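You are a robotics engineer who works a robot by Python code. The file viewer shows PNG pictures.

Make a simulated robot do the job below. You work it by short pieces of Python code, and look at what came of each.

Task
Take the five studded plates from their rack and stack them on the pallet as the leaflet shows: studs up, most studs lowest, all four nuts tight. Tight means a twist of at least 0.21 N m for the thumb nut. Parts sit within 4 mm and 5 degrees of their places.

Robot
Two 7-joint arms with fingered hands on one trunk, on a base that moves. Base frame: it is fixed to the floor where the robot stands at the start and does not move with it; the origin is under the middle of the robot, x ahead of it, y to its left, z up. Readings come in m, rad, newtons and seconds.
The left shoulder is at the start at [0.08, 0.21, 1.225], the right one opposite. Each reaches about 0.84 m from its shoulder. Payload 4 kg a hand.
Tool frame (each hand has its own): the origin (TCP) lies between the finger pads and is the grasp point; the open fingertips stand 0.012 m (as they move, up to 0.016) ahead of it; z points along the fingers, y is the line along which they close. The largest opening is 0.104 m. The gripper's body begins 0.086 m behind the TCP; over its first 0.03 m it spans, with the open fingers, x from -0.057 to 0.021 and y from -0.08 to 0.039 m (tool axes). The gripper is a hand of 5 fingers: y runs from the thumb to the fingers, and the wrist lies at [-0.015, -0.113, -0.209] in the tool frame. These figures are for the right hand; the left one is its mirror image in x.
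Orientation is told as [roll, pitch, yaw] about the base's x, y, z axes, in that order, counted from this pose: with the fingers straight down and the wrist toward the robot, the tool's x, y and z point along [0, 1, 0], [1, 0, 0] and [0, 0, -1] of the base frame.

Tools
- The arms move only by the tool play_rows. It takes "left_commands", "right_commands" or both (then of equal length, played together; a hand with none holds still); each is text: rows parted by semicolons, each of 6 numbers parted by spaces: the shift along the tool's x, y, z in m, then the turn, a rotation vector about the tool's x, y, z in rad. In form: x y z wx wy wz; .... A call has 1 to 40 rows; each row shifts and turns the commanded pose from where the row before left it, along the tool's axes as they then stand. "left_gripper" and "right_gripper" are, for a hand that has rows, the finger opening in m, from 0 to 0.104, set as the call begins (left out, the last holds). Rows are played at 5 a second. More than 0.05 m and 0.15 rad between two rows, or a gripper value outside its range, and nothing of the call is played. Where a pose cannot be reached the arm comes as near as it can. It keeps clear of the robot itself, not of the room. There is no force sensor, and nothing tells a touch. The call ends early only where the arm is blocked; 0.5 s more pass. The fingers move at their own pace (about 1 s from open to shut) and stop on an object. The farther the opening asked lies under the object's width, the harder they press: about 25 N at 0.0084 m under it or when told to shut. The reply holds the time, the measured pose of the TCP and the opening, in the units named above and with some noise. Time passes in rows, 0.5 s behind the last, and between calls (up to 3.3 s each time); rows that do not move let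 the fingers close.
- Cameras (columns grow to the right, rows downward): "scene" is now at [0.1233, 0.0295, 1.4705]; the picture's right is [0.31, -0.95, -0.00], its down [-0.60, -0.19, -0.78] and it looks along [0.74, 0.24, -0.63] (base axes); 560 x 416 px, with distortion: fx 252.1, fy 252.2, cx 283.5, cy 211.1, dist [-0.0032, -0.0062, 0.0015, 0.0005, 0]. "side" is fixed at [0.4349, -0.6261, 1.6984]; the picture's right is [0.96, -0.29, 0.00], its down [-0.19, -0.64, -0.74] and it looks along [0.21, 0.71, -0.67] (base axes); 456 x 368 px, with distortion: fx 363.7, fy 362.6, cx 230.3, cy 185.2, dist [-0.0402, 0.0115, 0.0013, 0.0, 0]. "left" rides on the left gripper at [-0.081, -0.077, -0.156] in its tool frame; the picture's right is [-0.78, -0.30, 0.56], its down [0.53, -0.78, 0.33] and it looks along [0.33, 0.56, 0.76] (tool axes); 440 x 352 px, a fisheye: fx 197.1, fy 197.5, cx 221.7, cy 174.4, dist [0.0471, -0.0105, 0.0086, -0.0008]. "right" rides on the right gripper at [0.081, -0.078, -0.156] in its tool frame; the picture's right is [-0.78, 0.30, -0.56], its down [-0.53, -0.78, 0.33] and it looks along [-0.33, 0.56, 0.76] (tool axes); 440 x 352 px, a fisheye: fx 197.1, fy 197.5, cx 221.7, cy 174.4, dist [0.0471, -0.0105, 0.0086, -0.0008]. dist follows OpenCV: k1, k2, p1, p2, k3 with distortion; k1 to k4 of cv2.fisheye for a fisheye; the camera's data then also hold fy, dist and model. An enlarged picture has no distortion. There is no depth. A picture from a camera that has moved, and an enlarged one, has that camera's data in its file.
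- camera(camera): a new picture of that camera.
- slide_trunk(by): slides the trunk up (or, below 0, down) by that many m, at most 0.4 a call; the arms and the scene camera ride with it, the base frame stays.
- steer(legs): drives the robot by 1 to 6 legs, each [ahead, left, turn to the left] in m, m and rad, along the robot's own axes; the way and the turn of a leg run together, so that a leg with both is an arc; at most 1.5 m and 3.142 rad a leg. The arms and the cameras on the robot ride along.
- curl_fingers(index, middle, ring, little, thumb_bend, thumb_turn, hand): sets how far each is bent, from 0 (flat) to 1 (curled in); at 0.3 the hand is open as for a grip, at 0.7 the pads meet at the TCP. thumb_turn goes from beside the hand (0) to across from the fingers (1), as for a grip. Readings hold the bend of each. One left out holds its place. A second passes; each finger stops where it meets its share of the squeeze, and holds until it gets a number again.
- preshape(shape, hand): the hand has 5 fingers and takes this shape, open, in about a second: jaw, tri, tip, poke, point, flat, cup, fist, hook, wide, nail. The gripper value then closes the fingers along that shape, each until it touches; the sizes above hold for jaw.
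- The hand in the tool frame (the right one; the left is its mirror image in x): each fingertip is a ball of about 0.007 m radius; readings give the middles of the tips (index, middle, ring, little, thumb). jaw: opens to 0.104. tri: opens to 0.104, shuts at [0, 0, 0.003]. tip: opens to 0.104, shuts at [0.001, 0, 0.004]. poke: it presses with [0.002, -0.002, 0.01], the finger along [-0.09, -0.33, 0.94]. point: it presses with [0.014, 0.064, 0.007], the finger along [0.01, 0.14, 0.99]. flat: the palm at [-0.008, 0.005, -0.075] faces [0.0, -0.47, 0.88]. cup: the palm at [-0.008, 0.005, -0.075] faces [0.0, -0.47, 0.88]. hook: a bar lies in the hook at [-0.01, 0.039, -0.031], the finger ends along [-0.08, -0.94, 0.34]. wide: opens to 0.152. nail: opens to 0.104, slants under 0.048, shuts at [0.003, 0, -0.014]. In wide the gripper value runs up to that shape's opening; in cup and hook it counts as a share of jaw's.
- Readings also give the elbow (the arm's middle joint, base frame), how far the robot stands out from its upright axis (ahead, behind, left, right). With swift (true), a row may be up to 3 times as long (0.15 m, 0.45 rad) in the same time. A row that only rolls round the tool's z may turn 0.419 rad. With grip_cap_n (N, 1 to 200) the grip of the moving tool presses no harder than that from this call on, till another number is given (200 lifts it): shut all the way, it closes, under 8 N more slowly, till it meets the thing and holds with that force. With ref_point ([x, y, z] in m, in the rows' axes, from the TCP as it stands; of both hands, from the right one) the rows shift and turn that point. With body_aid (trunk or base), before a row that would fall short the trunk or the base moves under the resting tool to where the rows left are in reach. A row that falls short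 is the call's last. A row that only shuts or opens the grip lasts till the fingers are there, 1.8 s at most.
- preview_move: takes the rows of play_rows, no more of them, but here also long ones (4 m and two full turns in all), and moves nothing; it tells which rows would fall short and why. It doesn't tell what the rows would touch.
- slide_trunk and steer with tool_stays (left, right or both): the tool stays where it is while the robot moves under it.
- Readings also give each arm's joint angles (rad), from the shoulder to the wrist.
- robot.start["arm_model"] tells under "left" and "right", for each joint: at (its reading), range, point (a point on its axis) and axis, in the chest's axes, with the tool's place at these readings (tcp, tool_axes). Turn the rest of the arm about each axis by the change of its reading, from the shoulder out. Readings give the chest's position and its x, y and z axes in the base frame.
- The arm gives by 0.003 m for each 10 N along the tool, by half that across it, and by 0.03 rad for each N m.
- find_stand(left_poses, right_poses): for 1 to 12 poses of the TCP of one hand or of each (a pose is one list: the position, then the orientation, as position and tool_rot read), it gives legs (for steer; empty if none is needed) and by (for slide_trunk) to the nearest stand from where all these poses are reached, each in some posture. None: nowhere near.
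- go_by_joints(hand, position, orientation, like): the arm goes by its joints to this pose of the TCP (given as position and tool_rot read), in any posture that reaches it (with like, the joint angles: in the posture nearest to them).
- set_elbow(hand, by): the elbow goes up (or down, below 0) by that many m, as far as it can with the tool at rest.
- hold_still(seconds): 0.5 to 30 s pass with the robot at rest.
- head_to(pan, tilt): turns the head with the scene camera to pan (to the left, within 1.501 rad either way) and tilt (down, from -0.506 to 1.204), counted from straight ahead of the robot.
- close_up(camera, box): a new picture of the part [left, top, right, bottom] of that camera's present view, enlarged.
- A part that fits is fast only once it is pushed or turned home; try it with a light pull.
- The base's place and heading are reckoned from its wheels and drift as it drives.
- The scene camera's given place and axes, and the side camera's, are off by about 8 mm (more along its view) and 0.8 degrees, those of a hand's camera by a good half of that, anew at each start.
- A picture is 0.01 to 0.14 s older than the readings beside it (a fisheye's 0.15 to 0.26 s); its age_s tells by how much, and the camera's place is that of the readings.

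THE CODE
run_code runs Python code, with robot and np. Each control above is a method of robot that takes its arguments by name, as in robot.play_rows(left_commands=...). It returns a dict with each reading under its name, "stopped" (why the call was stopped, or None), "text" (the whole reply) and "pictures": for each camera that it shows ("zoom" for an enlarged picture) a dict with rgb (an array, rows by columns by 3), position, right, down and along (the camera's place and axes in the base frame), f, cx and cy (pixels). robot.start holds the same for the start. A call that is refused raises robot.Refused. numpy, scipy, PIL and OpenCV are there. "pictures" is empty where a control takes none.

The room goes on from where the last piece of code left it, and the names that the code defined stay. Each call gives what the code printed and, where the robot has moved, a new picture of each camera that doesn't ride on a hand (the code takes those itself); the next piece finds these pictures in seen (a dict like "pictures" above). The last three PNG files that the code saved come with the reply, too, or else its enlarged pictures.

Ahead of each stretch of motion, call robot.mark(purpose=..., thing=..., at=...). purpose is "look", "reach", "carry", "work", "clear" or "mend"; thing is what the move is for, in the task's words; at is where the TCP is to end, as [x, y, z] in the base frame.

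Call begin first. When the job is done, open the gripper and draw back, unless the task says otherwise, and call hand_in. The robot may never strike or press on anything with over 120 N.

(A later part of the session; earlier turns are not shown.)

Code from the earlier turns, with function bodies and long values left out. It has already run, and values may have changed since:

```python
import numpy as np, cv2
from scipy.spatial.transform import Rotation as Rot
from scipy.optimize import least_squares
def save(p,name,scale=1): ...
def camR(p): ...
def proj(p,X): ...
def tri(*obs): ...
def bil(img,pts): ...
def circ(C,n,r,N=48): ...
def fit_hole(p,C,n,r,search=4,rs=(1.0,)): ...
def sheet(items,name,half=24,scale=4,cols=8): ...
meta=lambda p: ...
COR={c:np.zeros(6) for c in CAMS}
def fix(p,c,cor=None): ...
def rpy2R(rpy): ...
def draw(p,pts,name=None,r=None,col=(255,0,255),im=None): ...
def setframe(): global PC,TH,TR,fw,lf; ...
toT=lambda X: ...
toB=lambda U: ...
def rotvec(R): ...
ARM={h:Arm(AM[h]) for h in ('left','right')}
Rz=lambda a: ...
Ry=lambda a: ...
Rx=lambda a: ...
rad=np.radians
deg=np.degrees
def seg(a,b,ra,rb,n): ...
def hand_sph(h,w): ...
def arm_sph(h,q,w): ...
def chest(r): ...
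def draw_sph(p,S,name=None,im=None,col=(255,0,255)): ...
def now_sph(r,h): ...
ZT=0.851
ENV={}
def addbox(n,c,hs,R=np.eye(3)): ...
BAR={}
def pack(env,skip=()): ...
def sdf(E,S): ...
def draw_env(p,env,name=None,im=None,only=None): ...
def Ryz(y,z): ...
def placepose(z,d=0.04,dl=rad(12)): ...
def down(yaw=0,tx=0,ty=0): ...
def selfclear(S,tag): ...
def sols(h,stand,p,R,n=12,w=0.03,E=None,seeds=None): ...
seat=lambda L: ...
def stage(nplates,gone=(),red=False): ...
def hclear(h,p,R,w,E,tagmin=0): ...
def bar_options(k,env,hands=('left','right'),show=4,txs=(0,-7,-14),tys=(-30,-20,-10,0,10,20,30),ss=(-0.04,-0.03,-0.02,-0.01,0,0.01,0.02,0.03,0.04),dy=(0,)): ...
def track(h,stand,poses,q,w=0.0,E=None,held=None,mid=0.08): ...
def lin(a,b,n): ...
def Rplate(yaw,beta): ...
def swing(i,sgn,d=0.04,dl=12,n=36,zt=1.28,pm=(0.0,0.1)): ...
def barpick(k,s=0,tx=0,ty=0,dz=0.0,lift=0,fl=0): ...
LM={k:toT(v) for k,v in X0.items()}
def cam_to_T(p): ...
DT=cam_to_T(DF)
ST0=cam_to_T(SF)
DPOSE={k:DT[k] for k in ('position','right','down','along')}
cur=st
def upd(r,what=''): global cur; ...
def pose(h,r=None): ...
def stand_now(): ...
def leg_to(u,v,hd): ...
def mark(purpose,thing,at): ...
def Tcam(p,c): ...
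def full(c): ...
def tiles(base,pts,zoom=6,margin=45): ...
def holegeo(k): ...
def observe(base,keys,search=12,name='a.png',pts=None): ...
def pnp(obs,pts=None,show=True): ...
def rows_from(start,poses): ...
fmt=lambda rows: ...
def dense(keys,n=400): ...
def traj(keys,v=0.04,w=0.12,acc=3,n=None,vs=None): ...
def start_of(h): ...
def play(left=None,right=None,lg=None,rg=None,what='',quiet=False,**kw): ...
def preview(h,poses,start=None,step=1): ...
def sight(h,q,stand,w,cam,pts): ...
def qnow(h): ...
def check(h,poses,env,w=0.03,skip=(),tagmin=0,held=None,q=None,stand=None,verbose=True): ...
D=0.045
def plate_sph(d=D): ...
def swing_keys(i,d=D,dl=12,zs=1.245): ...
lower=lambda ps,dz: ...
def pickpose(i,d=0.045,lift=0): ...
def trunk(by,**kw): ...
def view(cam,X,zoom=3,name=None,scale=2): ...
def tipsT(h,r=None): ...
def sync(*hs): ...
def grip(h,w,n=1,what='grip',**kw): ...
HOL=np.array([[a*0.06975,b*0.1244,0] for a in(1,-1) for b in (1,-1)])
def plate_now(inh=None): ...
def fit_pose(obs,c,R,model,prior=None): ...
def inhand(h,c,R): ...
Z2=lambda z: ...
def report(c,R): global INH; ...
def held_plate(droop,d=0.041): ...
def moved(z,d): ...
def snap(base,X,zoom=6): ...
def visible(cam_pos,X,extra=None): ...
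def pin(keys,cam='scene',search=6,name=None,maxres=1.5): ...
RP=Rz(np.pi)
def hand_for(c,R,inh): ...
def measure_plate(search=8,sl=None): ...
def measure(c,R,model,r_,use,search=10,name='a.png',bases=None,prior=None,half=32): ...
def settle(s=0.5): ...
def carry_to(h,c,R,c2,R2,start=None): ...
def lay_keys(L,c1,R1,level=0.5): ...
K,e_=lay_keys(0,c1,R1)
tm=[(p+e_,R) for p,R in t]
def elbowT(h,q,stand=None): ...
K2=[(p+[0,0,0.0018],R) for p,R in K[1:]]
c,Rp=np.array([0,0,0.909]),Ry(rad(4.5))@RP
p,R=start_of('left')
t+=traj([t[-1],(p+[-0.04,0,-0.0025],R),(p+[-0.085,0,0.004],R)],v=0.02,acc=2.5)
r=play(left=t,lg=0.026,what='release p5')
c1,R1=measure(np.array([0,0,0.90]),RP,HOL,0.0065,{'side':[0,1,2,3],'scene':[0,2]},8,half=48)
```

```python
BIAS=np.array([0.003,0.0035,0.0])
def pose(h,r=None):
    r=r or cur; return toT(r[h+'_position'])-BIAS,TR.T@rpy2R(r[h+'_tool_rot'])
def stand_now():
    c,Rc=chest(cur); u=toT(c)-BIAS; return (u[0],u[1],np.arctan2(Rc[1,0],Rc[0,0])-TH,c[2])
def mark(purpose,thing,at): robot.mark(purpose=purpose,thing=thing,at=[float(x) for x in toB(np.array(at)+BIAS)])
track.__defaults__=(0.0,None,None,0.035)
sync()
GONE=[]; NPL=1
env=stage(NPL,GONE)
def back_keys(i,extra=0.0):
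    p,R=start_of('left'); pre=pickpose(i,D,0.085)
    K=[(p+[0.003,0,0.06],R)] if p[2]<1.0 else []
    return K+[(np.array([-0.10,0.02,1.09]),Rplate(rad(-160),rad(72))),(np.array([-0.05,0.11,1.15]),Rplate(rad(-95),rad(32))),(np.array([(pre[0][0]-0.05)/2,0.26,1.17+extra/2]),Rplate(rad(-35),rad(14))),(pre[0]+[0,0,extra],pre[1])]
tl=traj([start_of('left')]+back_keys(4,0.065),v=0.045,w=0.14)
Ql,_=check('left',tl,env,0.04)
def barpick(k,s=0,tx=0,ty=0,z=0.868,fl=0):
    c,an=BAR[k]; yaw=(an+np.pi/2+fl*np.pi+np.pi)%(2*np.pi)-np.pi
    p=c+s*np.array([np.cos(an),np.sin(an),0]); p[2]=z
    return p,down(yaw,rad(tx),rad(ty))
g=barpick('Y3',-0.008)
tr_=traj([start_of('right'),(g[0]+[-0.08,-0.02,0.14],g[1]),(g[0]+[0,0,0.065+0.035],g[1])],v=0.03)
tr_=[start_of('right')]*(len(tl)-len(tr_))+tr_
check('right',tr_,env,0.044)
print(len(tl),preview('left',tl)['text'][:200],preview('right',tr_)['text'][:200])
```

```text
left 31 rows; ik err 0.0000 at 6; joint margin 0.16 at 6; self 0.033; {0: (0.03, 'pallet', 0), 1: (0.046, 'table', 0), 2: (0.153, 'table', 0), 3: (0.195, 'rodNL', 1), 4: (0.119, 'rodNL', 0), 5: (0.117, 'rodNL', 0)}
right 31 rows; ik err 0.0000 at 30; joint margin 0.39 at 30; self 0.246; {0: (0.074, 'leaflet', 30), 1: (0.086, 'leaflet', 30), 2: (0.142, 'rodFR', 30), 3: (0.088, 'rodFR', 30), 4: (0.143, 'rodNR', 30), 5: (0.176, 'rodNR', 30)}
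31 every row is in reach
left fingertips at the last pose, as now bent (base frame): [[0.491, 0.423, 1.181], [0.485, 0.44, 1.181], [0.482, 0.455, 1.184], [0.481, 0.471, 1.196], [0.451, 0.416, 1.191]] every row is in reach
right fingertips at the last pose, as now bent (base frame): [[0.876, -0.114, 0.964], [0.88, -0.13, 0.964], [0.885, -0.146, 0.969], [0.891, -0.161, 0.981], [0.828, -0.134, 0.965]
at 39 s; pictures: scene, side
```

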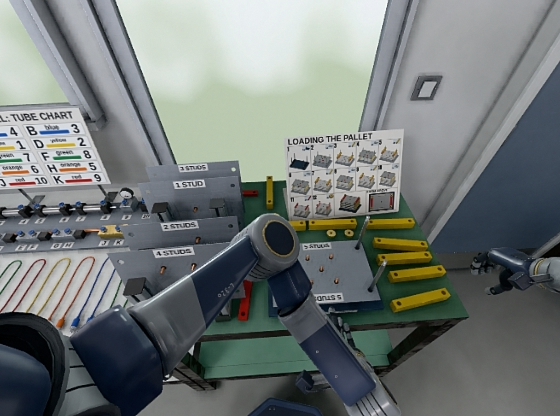

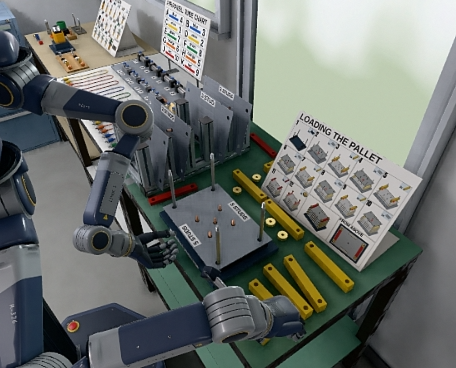

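```python
mark('reach','yellow spacer',g[0])
r=play(left=tl,right=tr_,lg=0.04,rg=0.044,what='to Y3')
trunk(-0.065); print(pose('right')[0].round(4),pose('left')[0].round(4))
def draw_tips(h,X,zoom=5,names=('a.png','b.png'),cams=('scene','side')):
    for cam,n in zip(cams,names): draw(Z2(view(cam,X,zoom)),tipsT(h),n,0.007)
draw_tips('right',g[0]+[0,0,0.02])
bs=pin(['Y3b','Y4b','Y5b','Y6a','Y6b','Y7a','Y7b','R1a','R1b','p4BR','p3TR','p1TR','Y1a','Y1b','Y0a','Y2a'])
o1=observe(bs,['rNL','rFL','rNR','rFR'],4,None); o2=observe(full('side'),['rNL','rFL','rNR','rFR'],4,None)
sheet([(z,c,k,[[proj(z,LM[k])]]) for k,z,c in o1+o2],'c.png',half=24,scale=4)
for (k,z,c),(k2,z2,c2) in zip(o1,o2):
    X,e=tri((z,c),(z2,c2)); print(k,((X-LM[k])*1000).round(1),np.round(e,4))
```

```text
to Y3 left t 45.8 at [-0.0191  0.3669  1.19  ] off mm [-3.   3.8  1.3] deg [-0.22 -0.   -0.2 ] grip 0.039
to Y3 right t 45.8 at [ 0.1845 -0.2694  0.9687] off mm [-1.1  3.2  0.7] deg [ 0.11 -0.06  0.51] grip 0.043
trunk [-0.4779  0.1461 -0.2327  1.2457]
[ 0.1841 -0.2692  0.9047] [-0.0206  0.3673  1.1268]
camera shift mm [ 0.3 -0.6 -0.9] turn deg [ 0.029 -0.037  0.039] res [0.3 0.4 0.2 0.  0.2 0.6 0.4 0.1 0.3 0.1 0.5 0.1 0.2 0.1 0.5 0.3]
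['Y3b', 'Y4b', 'Y5b', 'Y6a', 'Y6b', 'Y7a', 'Y7b', 'R1a', 'R1b', 'p4BR', 'p3TR', 'p1TR', 'Y1a', 'Y1b', 'Y0a', 'Y2a']
rNL [-0.6  0.1 -0.2] [0.0001 0.0001]
rFL [-0.6  0.   0.1] [0. 0.]
rNR [-0.6 -0.8  0.1] [0.0001 0.0001]
rFR [-0.5 -0.4  0.1] [0. 0.]
at 47 s; pictures: scene, side, a.png, b.png, c.png
```

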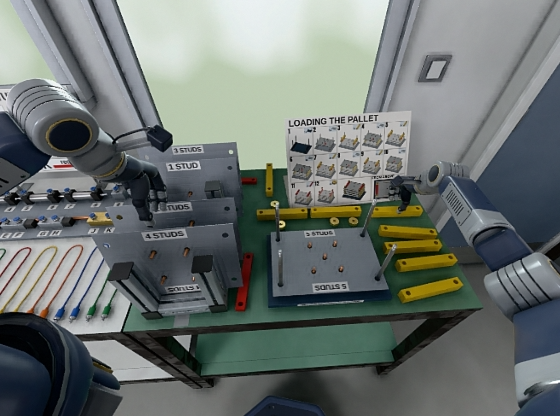

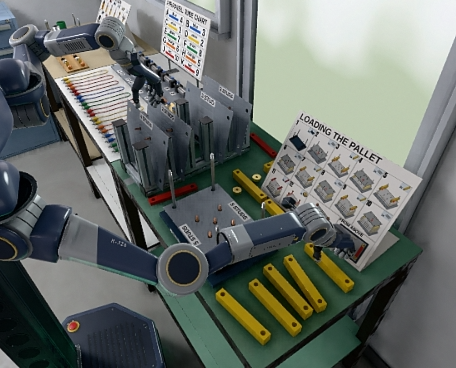

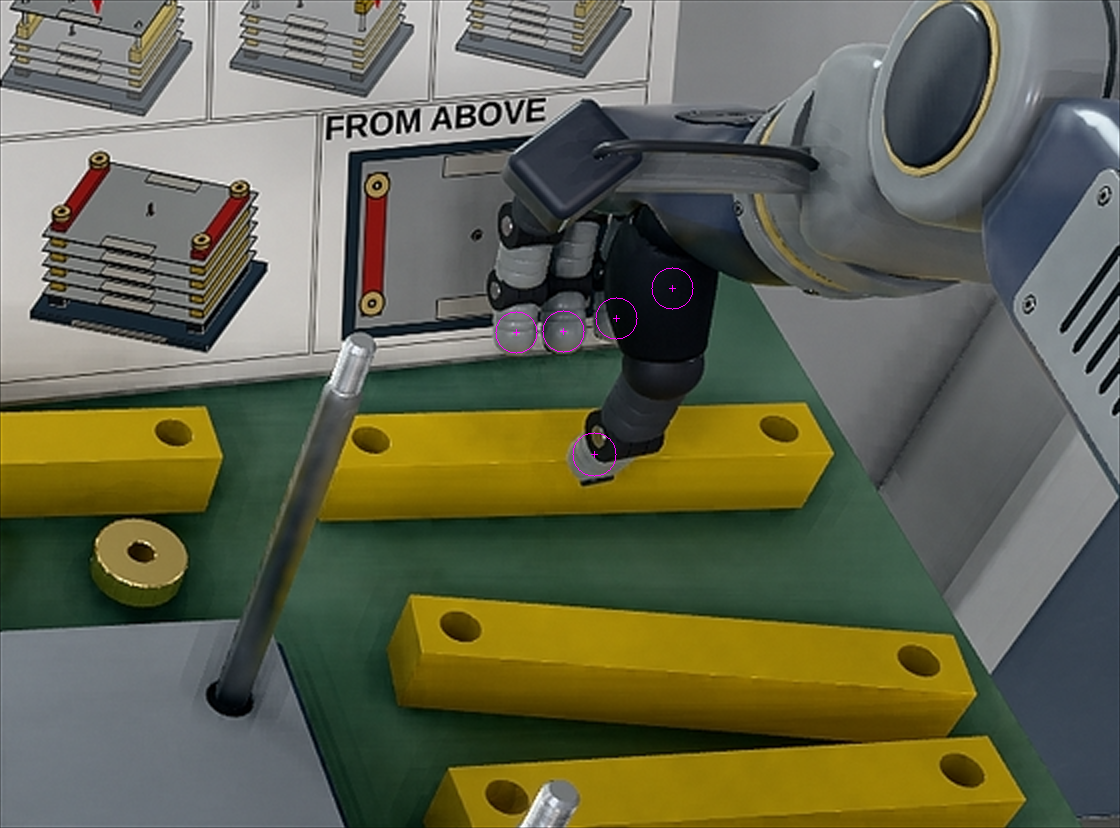

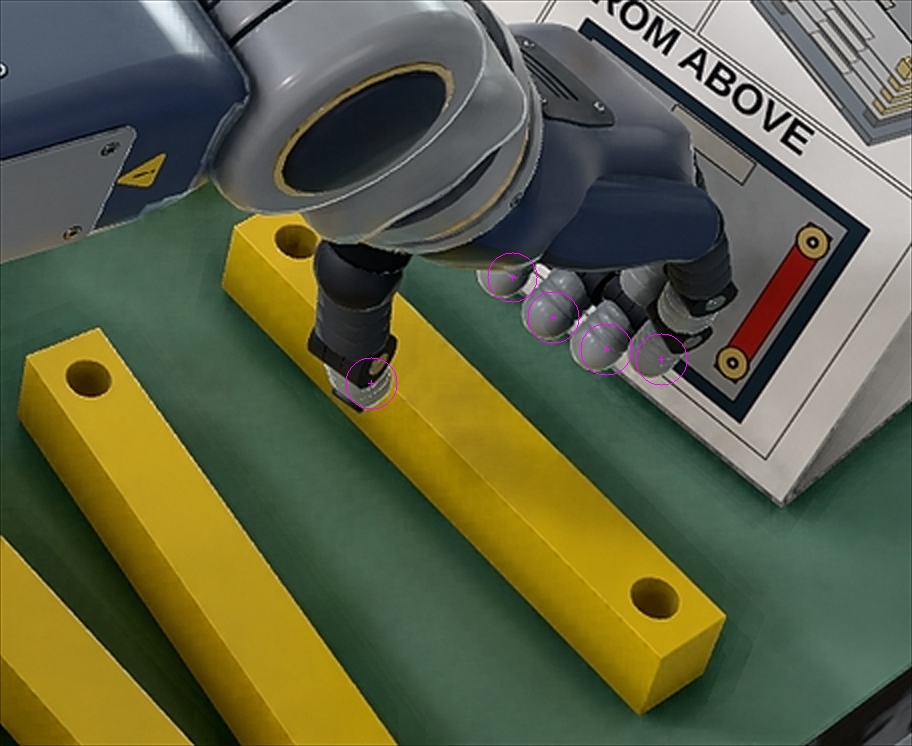

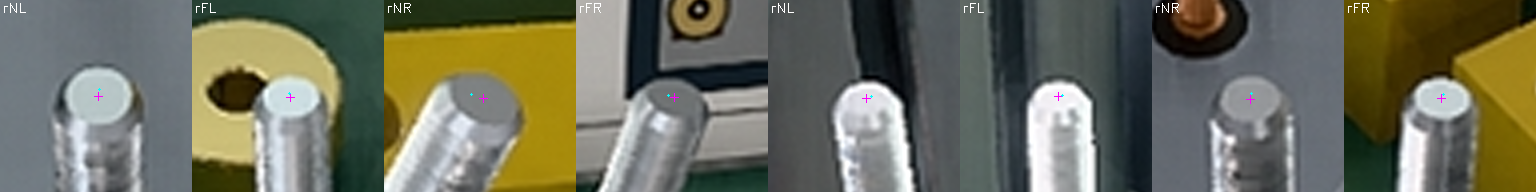

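```python
for (k,z,c),(k2,z2,c2) in zip(o1,o2): LM[k]=tri((z,c),(z2,c2))[0]
sync()
t=traj([start_of('right'),g],v=0.015,acc=2)
check('right',t,env,0.044)
r=play(right=t,what='down Y3')
r=grip('right',0.014)
BH=np.array([[0.06975,0,0],[-0.06975,0,0]])   # holes on a bar's top face
def bar_pose(k):
    c,an=BAR[k]; return np.array([c[0],c[1],2*c[2]-ZT]),Rz(an)
INB=inhand('right',*bar_pose('Y3')); print(INB)
draw_tips('right',g[0]+[0,0,0.02]); save(full('right'),'c.png',2)
```

```text
right 5 rows; ik err 0.0000 at 4; joint margin 0.26 at 4; self 0.276; {0: (0.006, 'table', 4), 1: (0.024, 'Y3', 4), 2: (0.09, 'Y4', 4), 3: (0.04, 'rodFR', 2), 4: (0.089, 'rodNR', 4), 5: (0.131, 'rodNR', 4)}
down Y3 right t 49.4 at [ 0.1852 -0.2729  0.8656] off mm [-0.4 -0.2 -2.4] deg [ 0.06 -0.    0.05] grip 0.043
grip right t 50.6 at [ 0.186  -0.2726  0.8656] off mm [ 0.4  0.  -2.4] deg [ 0.06 -0.    0.05] grip 0.0198
[0.62, 0.63, 0.64, 0.66, 0.62, 1.0] [[0.0061, 0.0169, 0.004], [-0.0097, 0.0172, 0.0032], [-0.0272, 0.015, -0.0003], [-0.0432, 0.0147, -0.0115], [0.0018, -0.0163, 0.0017]]
(array([-0.00803296, -0.00043566, -0.01315292]), array([[-9.99999098e-01, -8.97141493e-04,  9.99999833e-04],
       [-8.97141942e-04,  9.99999598e-01,  0.00000000e+00],
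       [-9.99999431e-04, -8.97141792e-07, -9.99999500e-01]]))
at 51 s; pictures: scene, side, a.png, b.png, c.png
```

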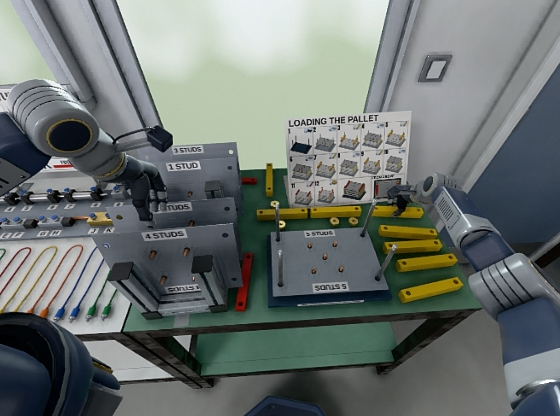

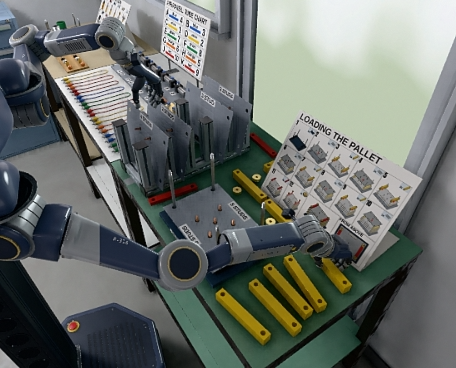

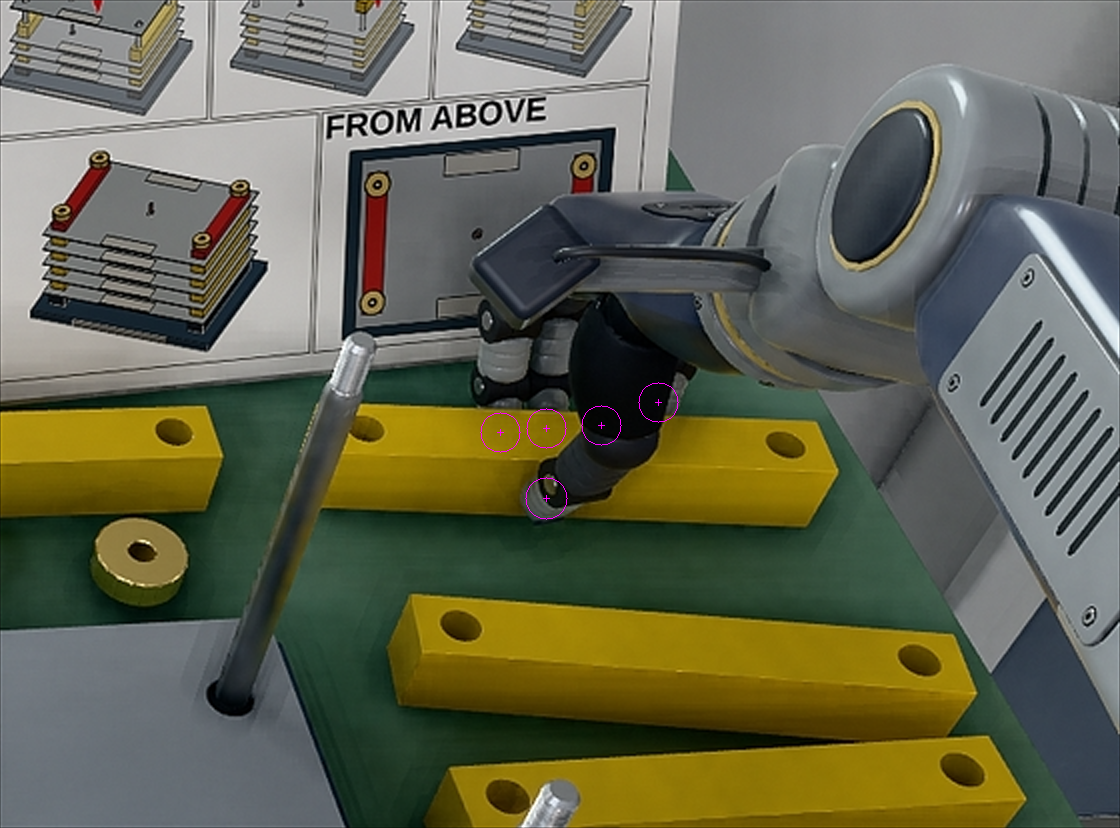

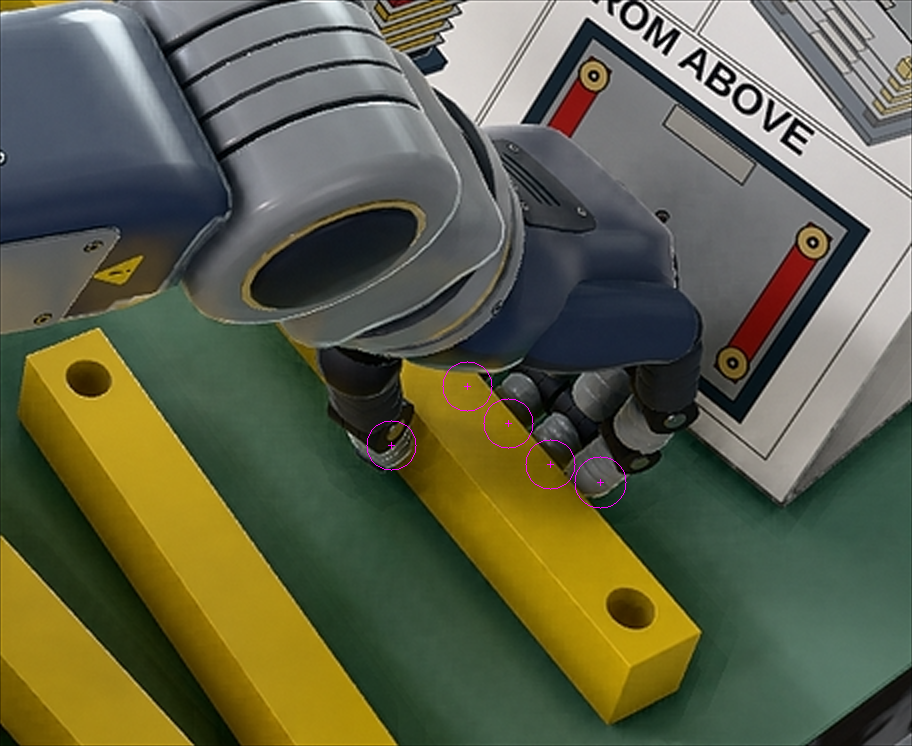

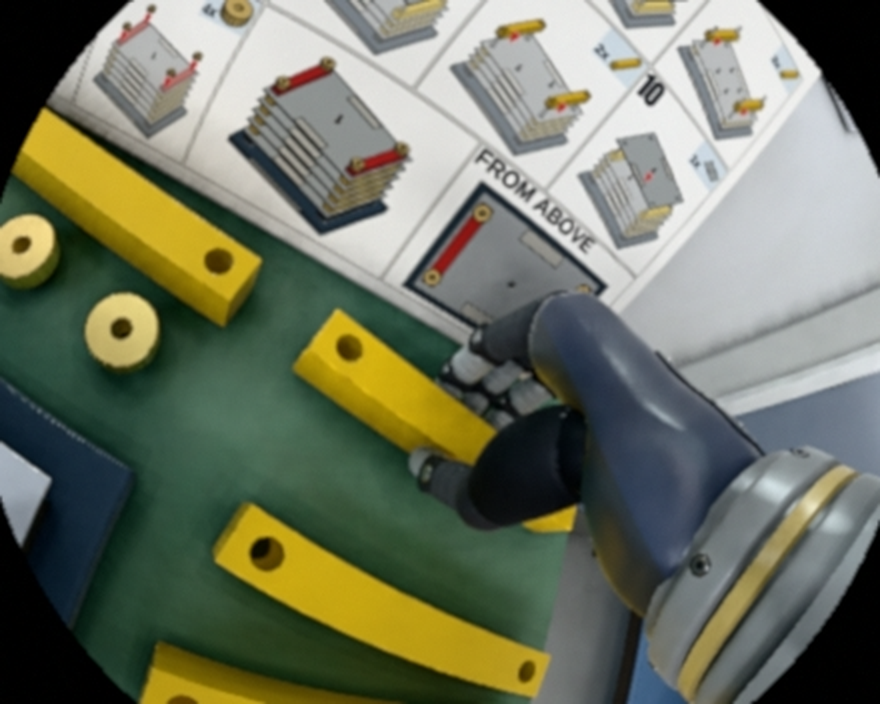

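```python
lib6=r'''
def bar_edges(dim,rh=0.006,step=0.004):
    """points, tangents, and the normals of the two faces that meet there; origin at the middle of the top face"""
    L,W,H=dim; P=[];T=[];N=[]
    hs=np.array([L/2,W/2,H/2]); I=np.eye(3)
    for ax in range(3):
        a,b=[i for i in range(3) if i!=ax]; n=max(3,int(2*hs[ax]/(step if ax==0 else step/2)))
        for sa in(-1,1):
            for sb in(-1,1):
                for t in np.linspace(-hs[ax]+0.002,hs[ax]-0.002,{0:40,1:8,2:8}[ax]):
                    P.append(I[ax]*t+I[a]*sa*hs[a]+I[b]*sb*hs[b]-[0,0,H/2]); T.append(I[ax]); N.append([I[a]*sa,I[b]*sb])
    for sx in(-1,1):
        for t in np.linspace(0,2*np.pi,24,endpoint=False):
            P.append(np.array([sx*0.06975+rh*np.cos(t),rh*np.sin(t),0])); T.append([-np.sin(t),np.cos(t),0]); N.append([I[2],I[2]])
    return np.array(P),np.array(T,float),np.array(N)
def occluders(extra=0.002):
    s=stand_now(); out=[]
    for h in ('left','right'):
        S,tag=arm_sph(h,qnow(h),cur[h+'_grip_width']); S[:,:3]=S[:,:3]@Rz(s[2]).T+[s[0],s[1],s[3]]
        p,R=pose(h); Hs,_=hand_sph(h,cur[h+'_grip_width']); S[:len(Hs),:3]=Hs[:,:3]@R.T+p; S[:,3]+=extra; out.append((S,tag))
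    return out
def unhidden(cam,X,OC,own=None):
    S=np.vstack([s[(t!=3)|(h!=own)] for (s,t),h in zip(OC,('left','right'))])
    d=X-cam; L=np.linalg.norm(d,axis=1); d=d/L[:,None]; v=S[:,:3]-cam
    t=np.clip(d@v.T,0,L[:,None]); dist=np.sqrt(np.maximum((v*v).sum(1)[None]-2*t*(d@v.T)+t*t,0))-S[:,3]
    return dist.min(1)>0
def edge_obs(pics,c,R,M,search,OC):
    P,T,N=M; X=c+P@R.T; Tw=T@R.T; Nw=N@R.T; out=[]; done={}
    for z in pics:
        if '_g' not in z: z['_g']=cv2.GaussianBlur(z['rgb'].astype(np.float32),(0,0),0.8)
        v=z['position']-X; v/=np.linalg.norm(v,axis=1,keepdims=True); f=np.einsum('nkj,nj->nk',Nw,v)
        ok=(f.max(1)>0.1)&(np.abs(f).min(1)>0.06)
        uv=proj(z,X); H,W=z['rgb'].shape[:2]; m=search+4
        ok&=(uv[:,0]>m)&(uv[:,0]<W-m)&(uv[:,1]>m)&(uv[:,1]<H-m)
        key=z.get('cam',id(z)); ok&=~done.get(key,np.zeros(len(P),bool)); done[key]=done.get(key,np.zeros(len(P),bool))|ok
        if OC is not None: ok&=unhidden(z['position'],X,OC,z.get('cam'))
        i=np.where(ok)[0]
        if not len(i): continue
        tg=proj(z,X[i]+Tw[i]*1e-4)-uv[i]; tg/=np.linalg.norm(tg,axis=1,keepdims=True); nr=np.c_[tg[:,1],-tg[:,0]]
        g=np.arange(-search-1,search+1.01,0.25); pts=uv[i][:,None]+g[None,:,None]*nr[:,None]
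        I=sum(bil(z['_g'],pts+k*tg[:,None]) for k in(-1.5,0,1.5))/3
        G=np.linalg.norm(I[:,8:]-I[:,:-8],axis=2); gg=g[4:-4]
        sc=np.minimum(G,30+0.15*(G-30))*np.exp(-0.5*(gg/(0.8*search))**2); j=sc.argmax(1)
        lo=np.clip(j-4,0,len(gg)-1); j=np.array([l+G[k,l:l+9].argmax() for k,l in enumerate(lo)])
        good=(G[np.arange(len(i)),j]>8)&(j>0)&(j<len(gg)-1)
        out.append((z,i[good],(uv[i]+gg[j][:,None]*nr)[good],nr[good]))
    return out
def edge_fit(pics,c,R,dim,searches=(14,8,4,2.5),OC=None,free_dim=False,name=None,wts=None,model=bar_edges,cs=1.0):
    dim=np.array(dim,float)
    for sr in searches:
        M=model(dim); ob=edge_obs(pics,c,R,M,sr,OC)
        def f(d):
            P=model(dim+d[6:])[0] if free_dim else M[0]; X=c+d[:3]+P@(Rot.from_rotvec(d[3:6]).as_matrix()@R).T
            return np.concatenate([((proj(z,X[i])-uv)*nr).sum(1)*(wts or {}).get(z.get('cam'),1) for z,i,uv,nr in ob if len(i)]+[d[:3]/0.02,d[3:6]/0.3])
        s=least_squares(f,np.zeros(6+(len(dim) if free_dim else 0)),loss='cauchy',f_scale=max(0.6,sr/5)*cs,x_scale=0.001)
        c=c+s.x[:3]; R=Rot.from_rotvec(s.x[3:6]).as_matrix()@R
        if free_dim: dim=dim+s.x[6:]
    sd=np.sqrt(np.diag(np.linalg.pinv(s.jac.T@s.jac)))
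    print('edges',[(z.get('cam'),len(i)) for z,i,_,_ in ob],'median px %.2f'%np.median(np.abs(s.fun[:-6])),'sd mm',(sd[:3]*1000).round(2),'deg',deg(sd[3:6]).round(2),dim.round(4) if free_dim else '')
    if name:
        ims=[]; X=c+model(dim)[0]@R.T
        for z,i,uv,nr in ob:
            if not len(i): continue
            im=z['rgb'].copy()
            for u in proj(z,X[i]): cv2.circle(im,(int(round(u[0])),int(round(u[1]))),1,(255,0,255),-1)
            pad=np.zeros((440,560,3),np.uint8); h_,w_=im.shape[:2]; pad[:h_,:w_]=im[:440,:560]; ims.append(pad)
        nc=min(3,len(ims))
        while len(ims)%nc: ims.append(np.zeros_like(ims[0]))
        save(np.vstack([np.hstack(ims[i:i+nc]) for i in range(0,len(ims),nc)]),name)
    return c,R
'''
open('/workdir/lib5.py','w').write(lib6); exec(lib6)
for k in ('Y6','Y5','Y1'):
    c,R=edge_fit([ST0,DT],*bar_pose(k),(0.168,0.0235,0.028),searches=(4,2.5),free_dim=True); print(k,c.round(4),deg(rotvec(R@bar_pose(k)[1].T)).round(2))
c,R=edge_fit([ST0,DT],*bar_pose('R1'),(0.168,0.0235,0.014),searches=(4,2.5),free_dim=True); print(c.round(4))
```

```text
edges [(None, 214), (None, 216)] median px 0.24 sd mm [0.07 0.05 0.12] deg [0.09 0.29 0.05] [0.1671 0.0237 0.0274]
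Y6 [-0.0148 -0.2926  0.8787] [-0.08 -0.32 -0.03]
edges [(None, 203), (None, 216)] median px 0.23 sd mm [0.09 0.06 0.13] deg [0.09 0.34 0.06] [0.1671 0.0237 0.0275]
Y5 [ 0.0416 -0.2752  0.8788] [ 0.04 -0.44  0.04]
edges [(None, 193), (None, 212)] median px 0.23 sd mm [0.14 0.1  0.16] deg [0.1  0.41 0.09] [0.1673 0.0237 0.0276]
Y1 [0.199  0.105  0.8788] [ 0.02 -0.45  0.02]
edges [(None, 211), (None, 209)] median px 0.22 sd mm [0.09 0.07 0.12] deg [0.37 0.1  0.06] [0.1672 0.0237 0.0137]
[-0.0312  0.2212  0.8646]
at 51 s; pictures: none, as the robot has not moved
```

```python
YD=(0.1672,0.0237,0.0276); RD=(0.1672,0.0237,0.0137)
def bar_measure(h,inb,dim=YD,cams=('scene','side'),search=14,name='a.png',zoom=6,sl=None):
    p,Rt=pose(h); c,R=p+Rt@inb[0],Rt@inb[1]; pics=[]
    ends=[c+R@[s*0.06,0,-dim[2]/2] for s in(1,-1)]
    for cam in cams:
        base=pin(sl or SLB) if cam=='scene' else full(cam)
        if cam==h: base['pinned']=False
        pics+=[snap(base,x,zoom if cam!=h else 3.5) for x in ends]
    sr=[search]
    while sr[-1]>3: sr.append(max(2.5,sr[-1]*0.55))
    c,R=edge_fit(pics,c,R,dim,searches=sr,OC=occluders(),name=name); bar_measure.pics=pics
    return c,R
SLB=['Y4b','Y5b','Y6a','Y6b','Y7a','Y7b','R1a','R1b','p4BR','p3TR','p1TR','p2TR','Y1a','Y1b','Y0a','R2b']
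cb,Rb=bar_measure('right',(INB[0],Rz(rad(4))@INB[1]),sl=SLB)
INB=inhand('right',cb,Rb); print(INB[0].round(4),deg(rotvec(INB[1]@np.diag([-1,1,-1.]))).round(2))
def bar_target(side,zbottom,Rb_now,dim=YD):
    a,b=(LM['rNL'],LM['rFL']) if side>0 else (LM['rNR'],LM['rFR']); c=(a+b)/2; c[2]=zbottom+dim[2]; an=np.arctan2((b-a)[1],(b-a)[0])
    return c,Rz(an if Rb_now[0,0]>0 else an+np.pi)
def bar_sph(inb,dim=YD):
    r_=dim[2]/2; g=np.array([[x,y,-r_] for x in np.linspace(-dim[0]/2+r_*0.7,dim[0]/2-r_*0.7,13) for y in ({0} if dim[2]>0.02 else {-0.005,0.005})]); return np.c_[g@inb[1].T+inb[0],np.full(len(g),r_*1.1)]
ct,Rt_=bar_target(-1,1.058,Rz(np.pi/2)@Rb); tg=hand_for(ct,Rt_,INB)
p,R=start_of('right')
t=traj([(p,R),(p+[-0.004,0,0.05],R),(np.array([0.11,-0.26,1.04]),down(rad(18))),(np.array([0.02,-0.17,1.098]),down(rad(70))),tg],v=0.04,w=0.13)
GONE.append('Y3'); env=stage(NPL,GONE)
check('right',t[1:],env,0.02,held=bar_sph(INB)); print(preview('right',t+[(tg[0]-[0,0,0.16],tg[1])])['text'][:100])
```

```text
camera shift mm [ 0.7 -0.2 -0.6] turn deg [ 0.004 -0.004  0.028] res [0.1 0.2 0.2 0.2 0.4 0.3 0.1 0.2 0.3 0.6 0.1 0.3 0.4 0.2 0.4 0.1]
['Y4b', 'Y5b', 'Y6a', 'Y6b', 'Y7a', 'Y7b', 'R1a', 'R1b', 'p4BR', 'p3TR', 'p1TR', 'p2TR', 'Y1a', 'Y1b', 'Y0a', 'R2b']
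edges [('scene', 184), ('side', 116)] median px 0.24 sd mm [0.2  0.07 0.22] deg [0.17 0.29 0.17] 
[-0.0071 -0.002  -0.0134] [-0.36 -0.12  5.29]
right 18 rows; ik err 0.0000 at 0; joint margin 0.25 at 16; self 0.282; {0: (0.031, 'table', 0), 1: (0.055, 'leaflet', 0), 2: (0.114, 'Y4', 0), 3: (0.042, 'rodFR', 0), 4: (0.102, 'rodNR', 0), 5: (0.145, 'rodNR', 0), 9: (0.01, 'rodNR', 17)}
every row is in reach
right fingertips at the last pose, as now bent (base frame): [[0.615, -0.029,
at 51 s; pictures: scene, side, a.png
```

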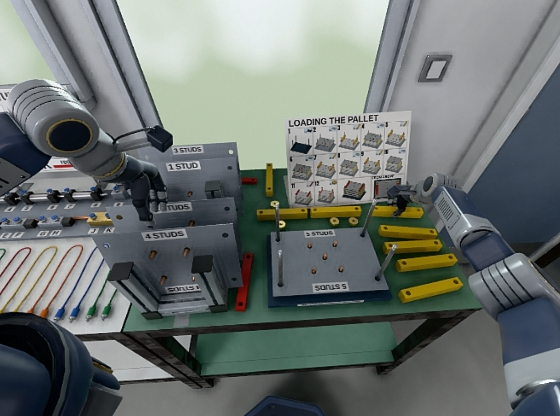

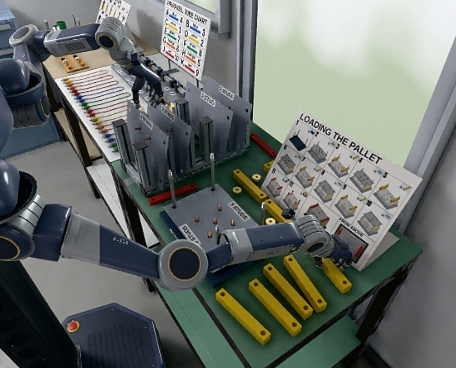

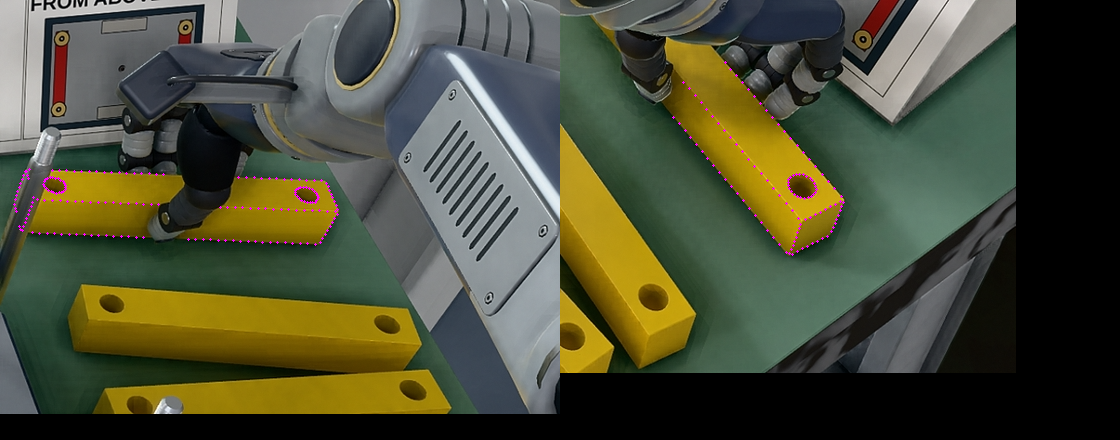

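```python
mark('carry','yellow spacer',tg[0]-[0,0,0.158])
r=play(right=t+[t[-1]],what='carry Y3'); print(r['right_fingertips'])
def bar_report(h,c,R,side,dim=YD):
    global INB
    INB=inhand(h,c,R); ct,Rt_=bar_target(side,0,R,dim); X=c+(BH-[0,0,dim[2]])@R.T; X=X[np.argsort(X[:,0])]
    rods=np.array([LM['rNL'],LM['rFL']] if side>0 else [LM['rNR'],LM['rFR']])
    print('in hand',INB[0].round(4),'off deg',deg(rotvec(R@Rt_.T)).round(2),'hole mouths - tips mm',((X-rods)*1000).round(1).tolist())
cb,Rb=bar_measure('right',INB); bar_report('right',cb,Rb,-1)
```

```text
carry Y3 right t 55.0 at [-0.0089 -0.1235  1.0704] off mm [-1.1  0.1 -1.8] deg [-0.12  0.2   0.01] grip 0.0198
[[0.0061, 0.0169, 0.004], [-0.0113, 0.0167, 0.0036], [-0.0274, 0.0154, 0.0011], [-0.0432, 0.0147, -0.0115], [-0.0001, -0.0171, 0.0017]]
camera shift mm [ 0.6 -0.5 -0.6] turn deg [ 0.032 -0.009  0.039] res [0.  0.1 0.3 0.  0.3 0.5 0.1 0.2 0.2 0.4 0.1 0.3 0.3 0.2 0.2 0.1]
['Y4b', 'Y5b', 'Y6a', 'Y6b', 'Y7a', 'Y7b', 'R1a', 'R1b', 'p4BR', 'p3TR', 'p1TR', 'p2TR', 'Y1a', 'Y1b', 'Y0a', 'R2b']
edges [('scene', 29), ('scene', 77)] median px 0.21 sd mm [1.24 0.93 1.48] deg [0.32 0.38 0.22] 
in hand [-0.0082  0.     -0.0087] off deg [-1.41  3.54 -0.3 ] hole mouths - tips mm [[-1.7, 2.0, 9.2], [-2.0, 1.2, 0.5]]
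at 55 s; pictures: scene, side, a.png
```

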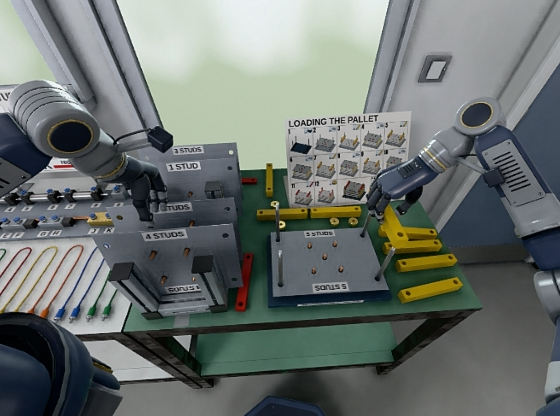

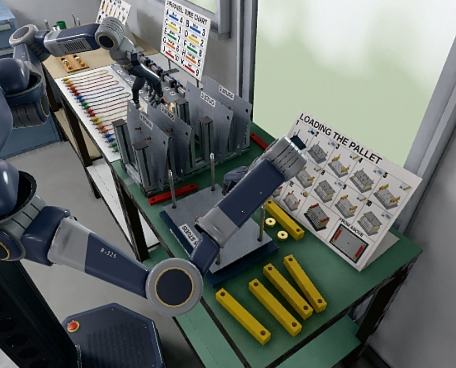

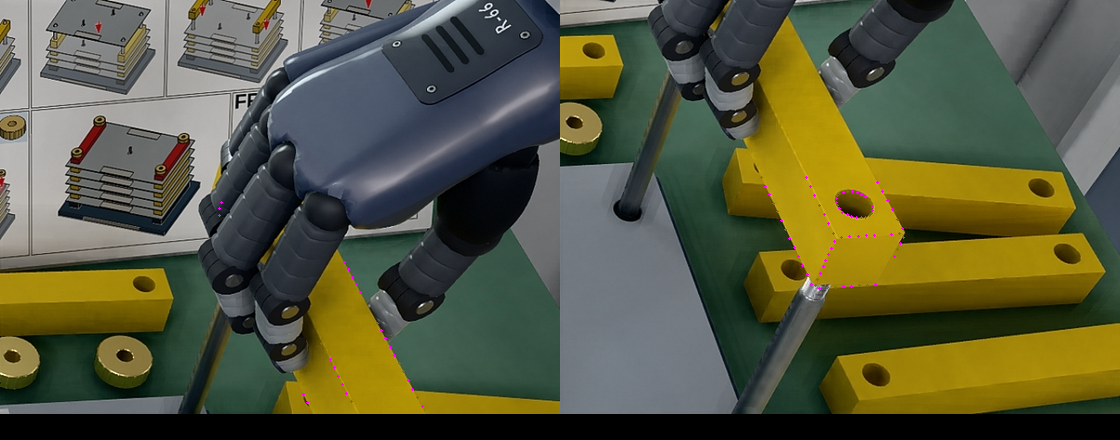

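```python
br,bl=full('right'),full('left')
pts=np.vstack([cb+BH@Rb.T,LM['rNR'],LM['rFR']])
draw(Z2(br),pts,'a.png'); draw(Z2(bl),pts,'b.png')
z=view('scene',cb,3); draw(Z2(z),pts,'c.png')
```

```text
at 55 s; pictures: a.png, b.png, c.png
```

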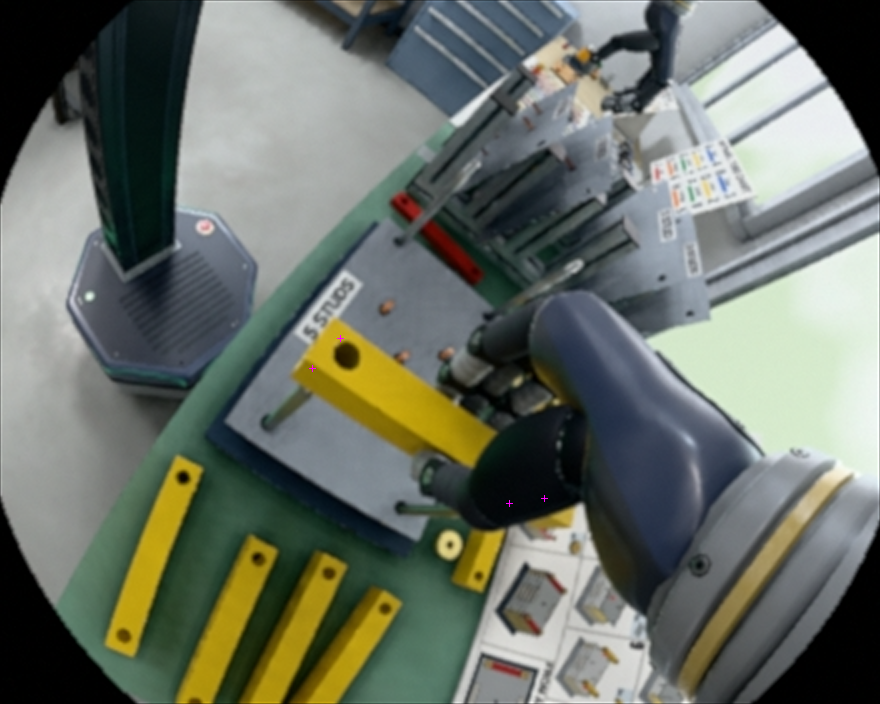

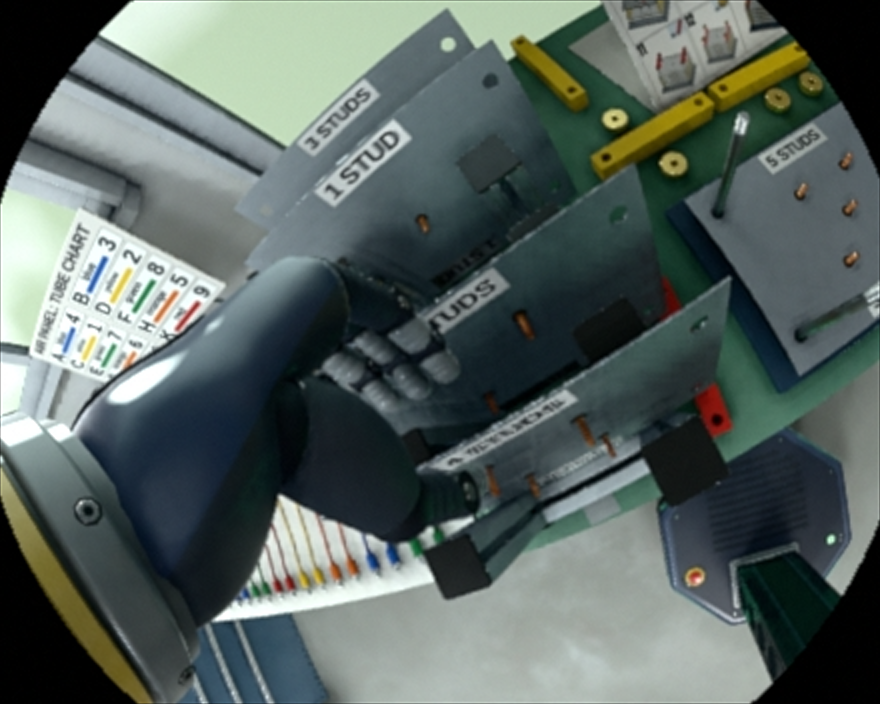

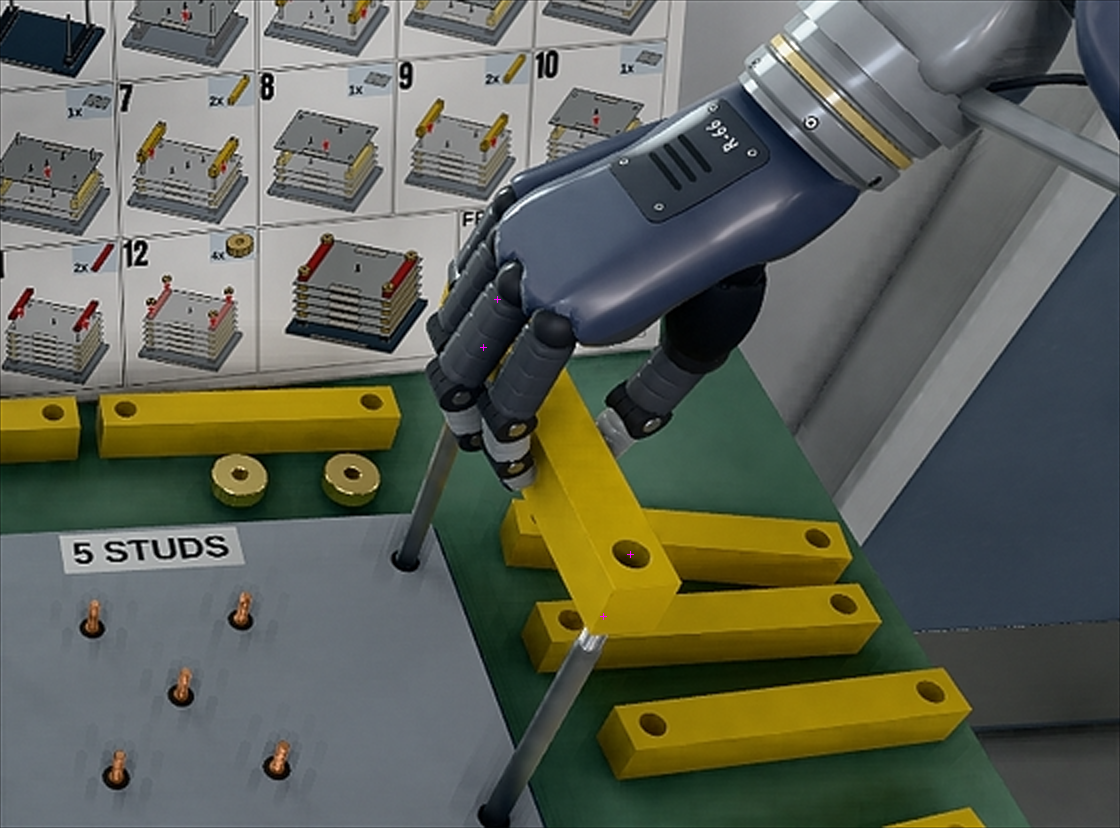

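```python
def Tcam(p,c):
    if c=='side':
        q=dict(p); q.update(DPOSE)
    else:
        q=cam_to_T(fix(p,c))
        if c!='scene': q['position']=q['position']-BIAS
    q['raw']=meta(p); q['cam']=c
    return q
br=full('right'); br['pinned']=True
ks=['Y4a','Y5a','Y6a','Y7a','Y7b','R1a','Y2b','N4','p3TR','p2TR','p4BR']
ob=observe(br,ks,16,'a.png'); d=pnp(ob)
```

```text
camera shift mm [ 4.6 -6.2 -3.4] turn deg [0.857 0.442 0.762] res [21.7 12.1  9.1  7.1 16.5  8.3  8.5 10.8  0.1  2.1 17.6]
at 55 s; pictures: a.png
```

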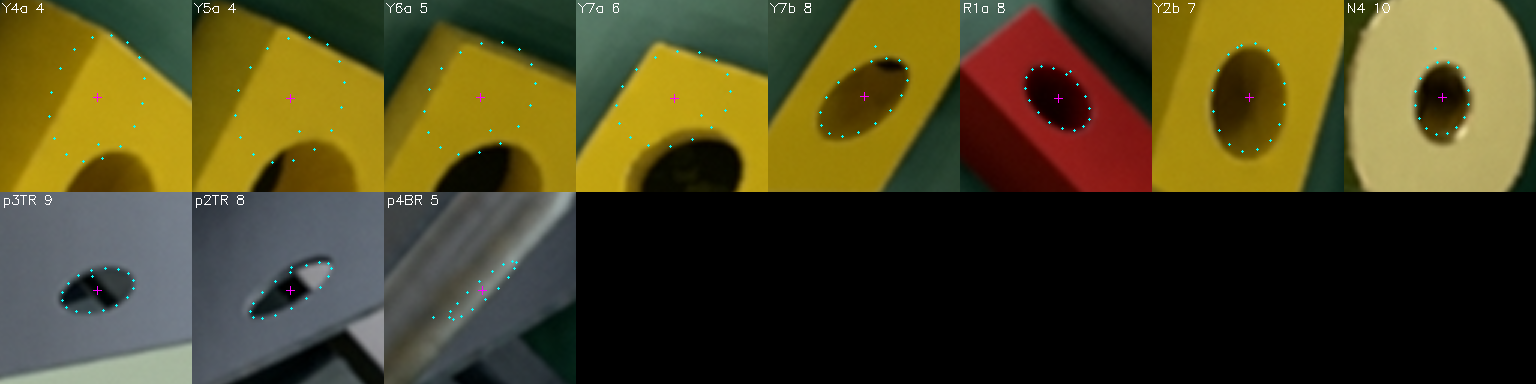

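```python
def refit(ob,d,search,name='a.png'):
    out=[]; items=[]
    for k,z,_ in ob:
        zz=moved(z,d); n,r_=holegeo(k); c,sc,s=fit_hole(zz,LM[k],n,r_,search); out.append((k,z,c))
        items.append((zz,c,'%s %.0f'%(k,sc),[proj(zz,circ(LM[k],n,r_,16))-proj(zz,LM[k])+c,[proj(zz,LM[k])]]))
    if name: sheet(items,name,half=32,scale=3,cols=8)
    return out
ob=[o for o in ob if o[0]!='p4BR']
ob=refit(ob,np.zeros(6),34); d=pnp(ob); ob=refit(ob,d,4); d=pnp(ob)
def mount_from(z):
    """the correction that turns the given camera pose into z's"""
    raw=cam_to_T(z['raw']); raw['position']=raw['position']-(BIAS if z['cam']!='scene' else 0); R=camR(raw)
    return np.r_[R.T@(z['position']-raw['position']),rotvec(R.T@camR(z))]
m=mount_from(moved(br,d)); print((m[:3]*1000).round(1),deg(m[3:]).round(2),'old',(COR['right'][:3]*1000).round(1),deg(COR['right'][3:]).round(2))
```

```text
camera shift mm [-3.5  6.4 -0.3] turn deg [ 0.067  0.078 -0.358] res [0.2 0.1 0.1 0.5 0.3 0.2 0.2 0.5 0.4 0.5]
camera shift mm [-3.5  6.3 -0.5] turn deg [ 0.086  0.067 -0.356] res [0.2 0.1 0.1 0.5 0.2 0.2 0.1 0.5 0.3 0.6]
[ 0.1 -8.6  2.3] [-0.44  0.22  0.26] old [ 0.6 -2.  -0.8] [-0.34  0.1  -0.08]
at 55 s; pictures: a.png
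```

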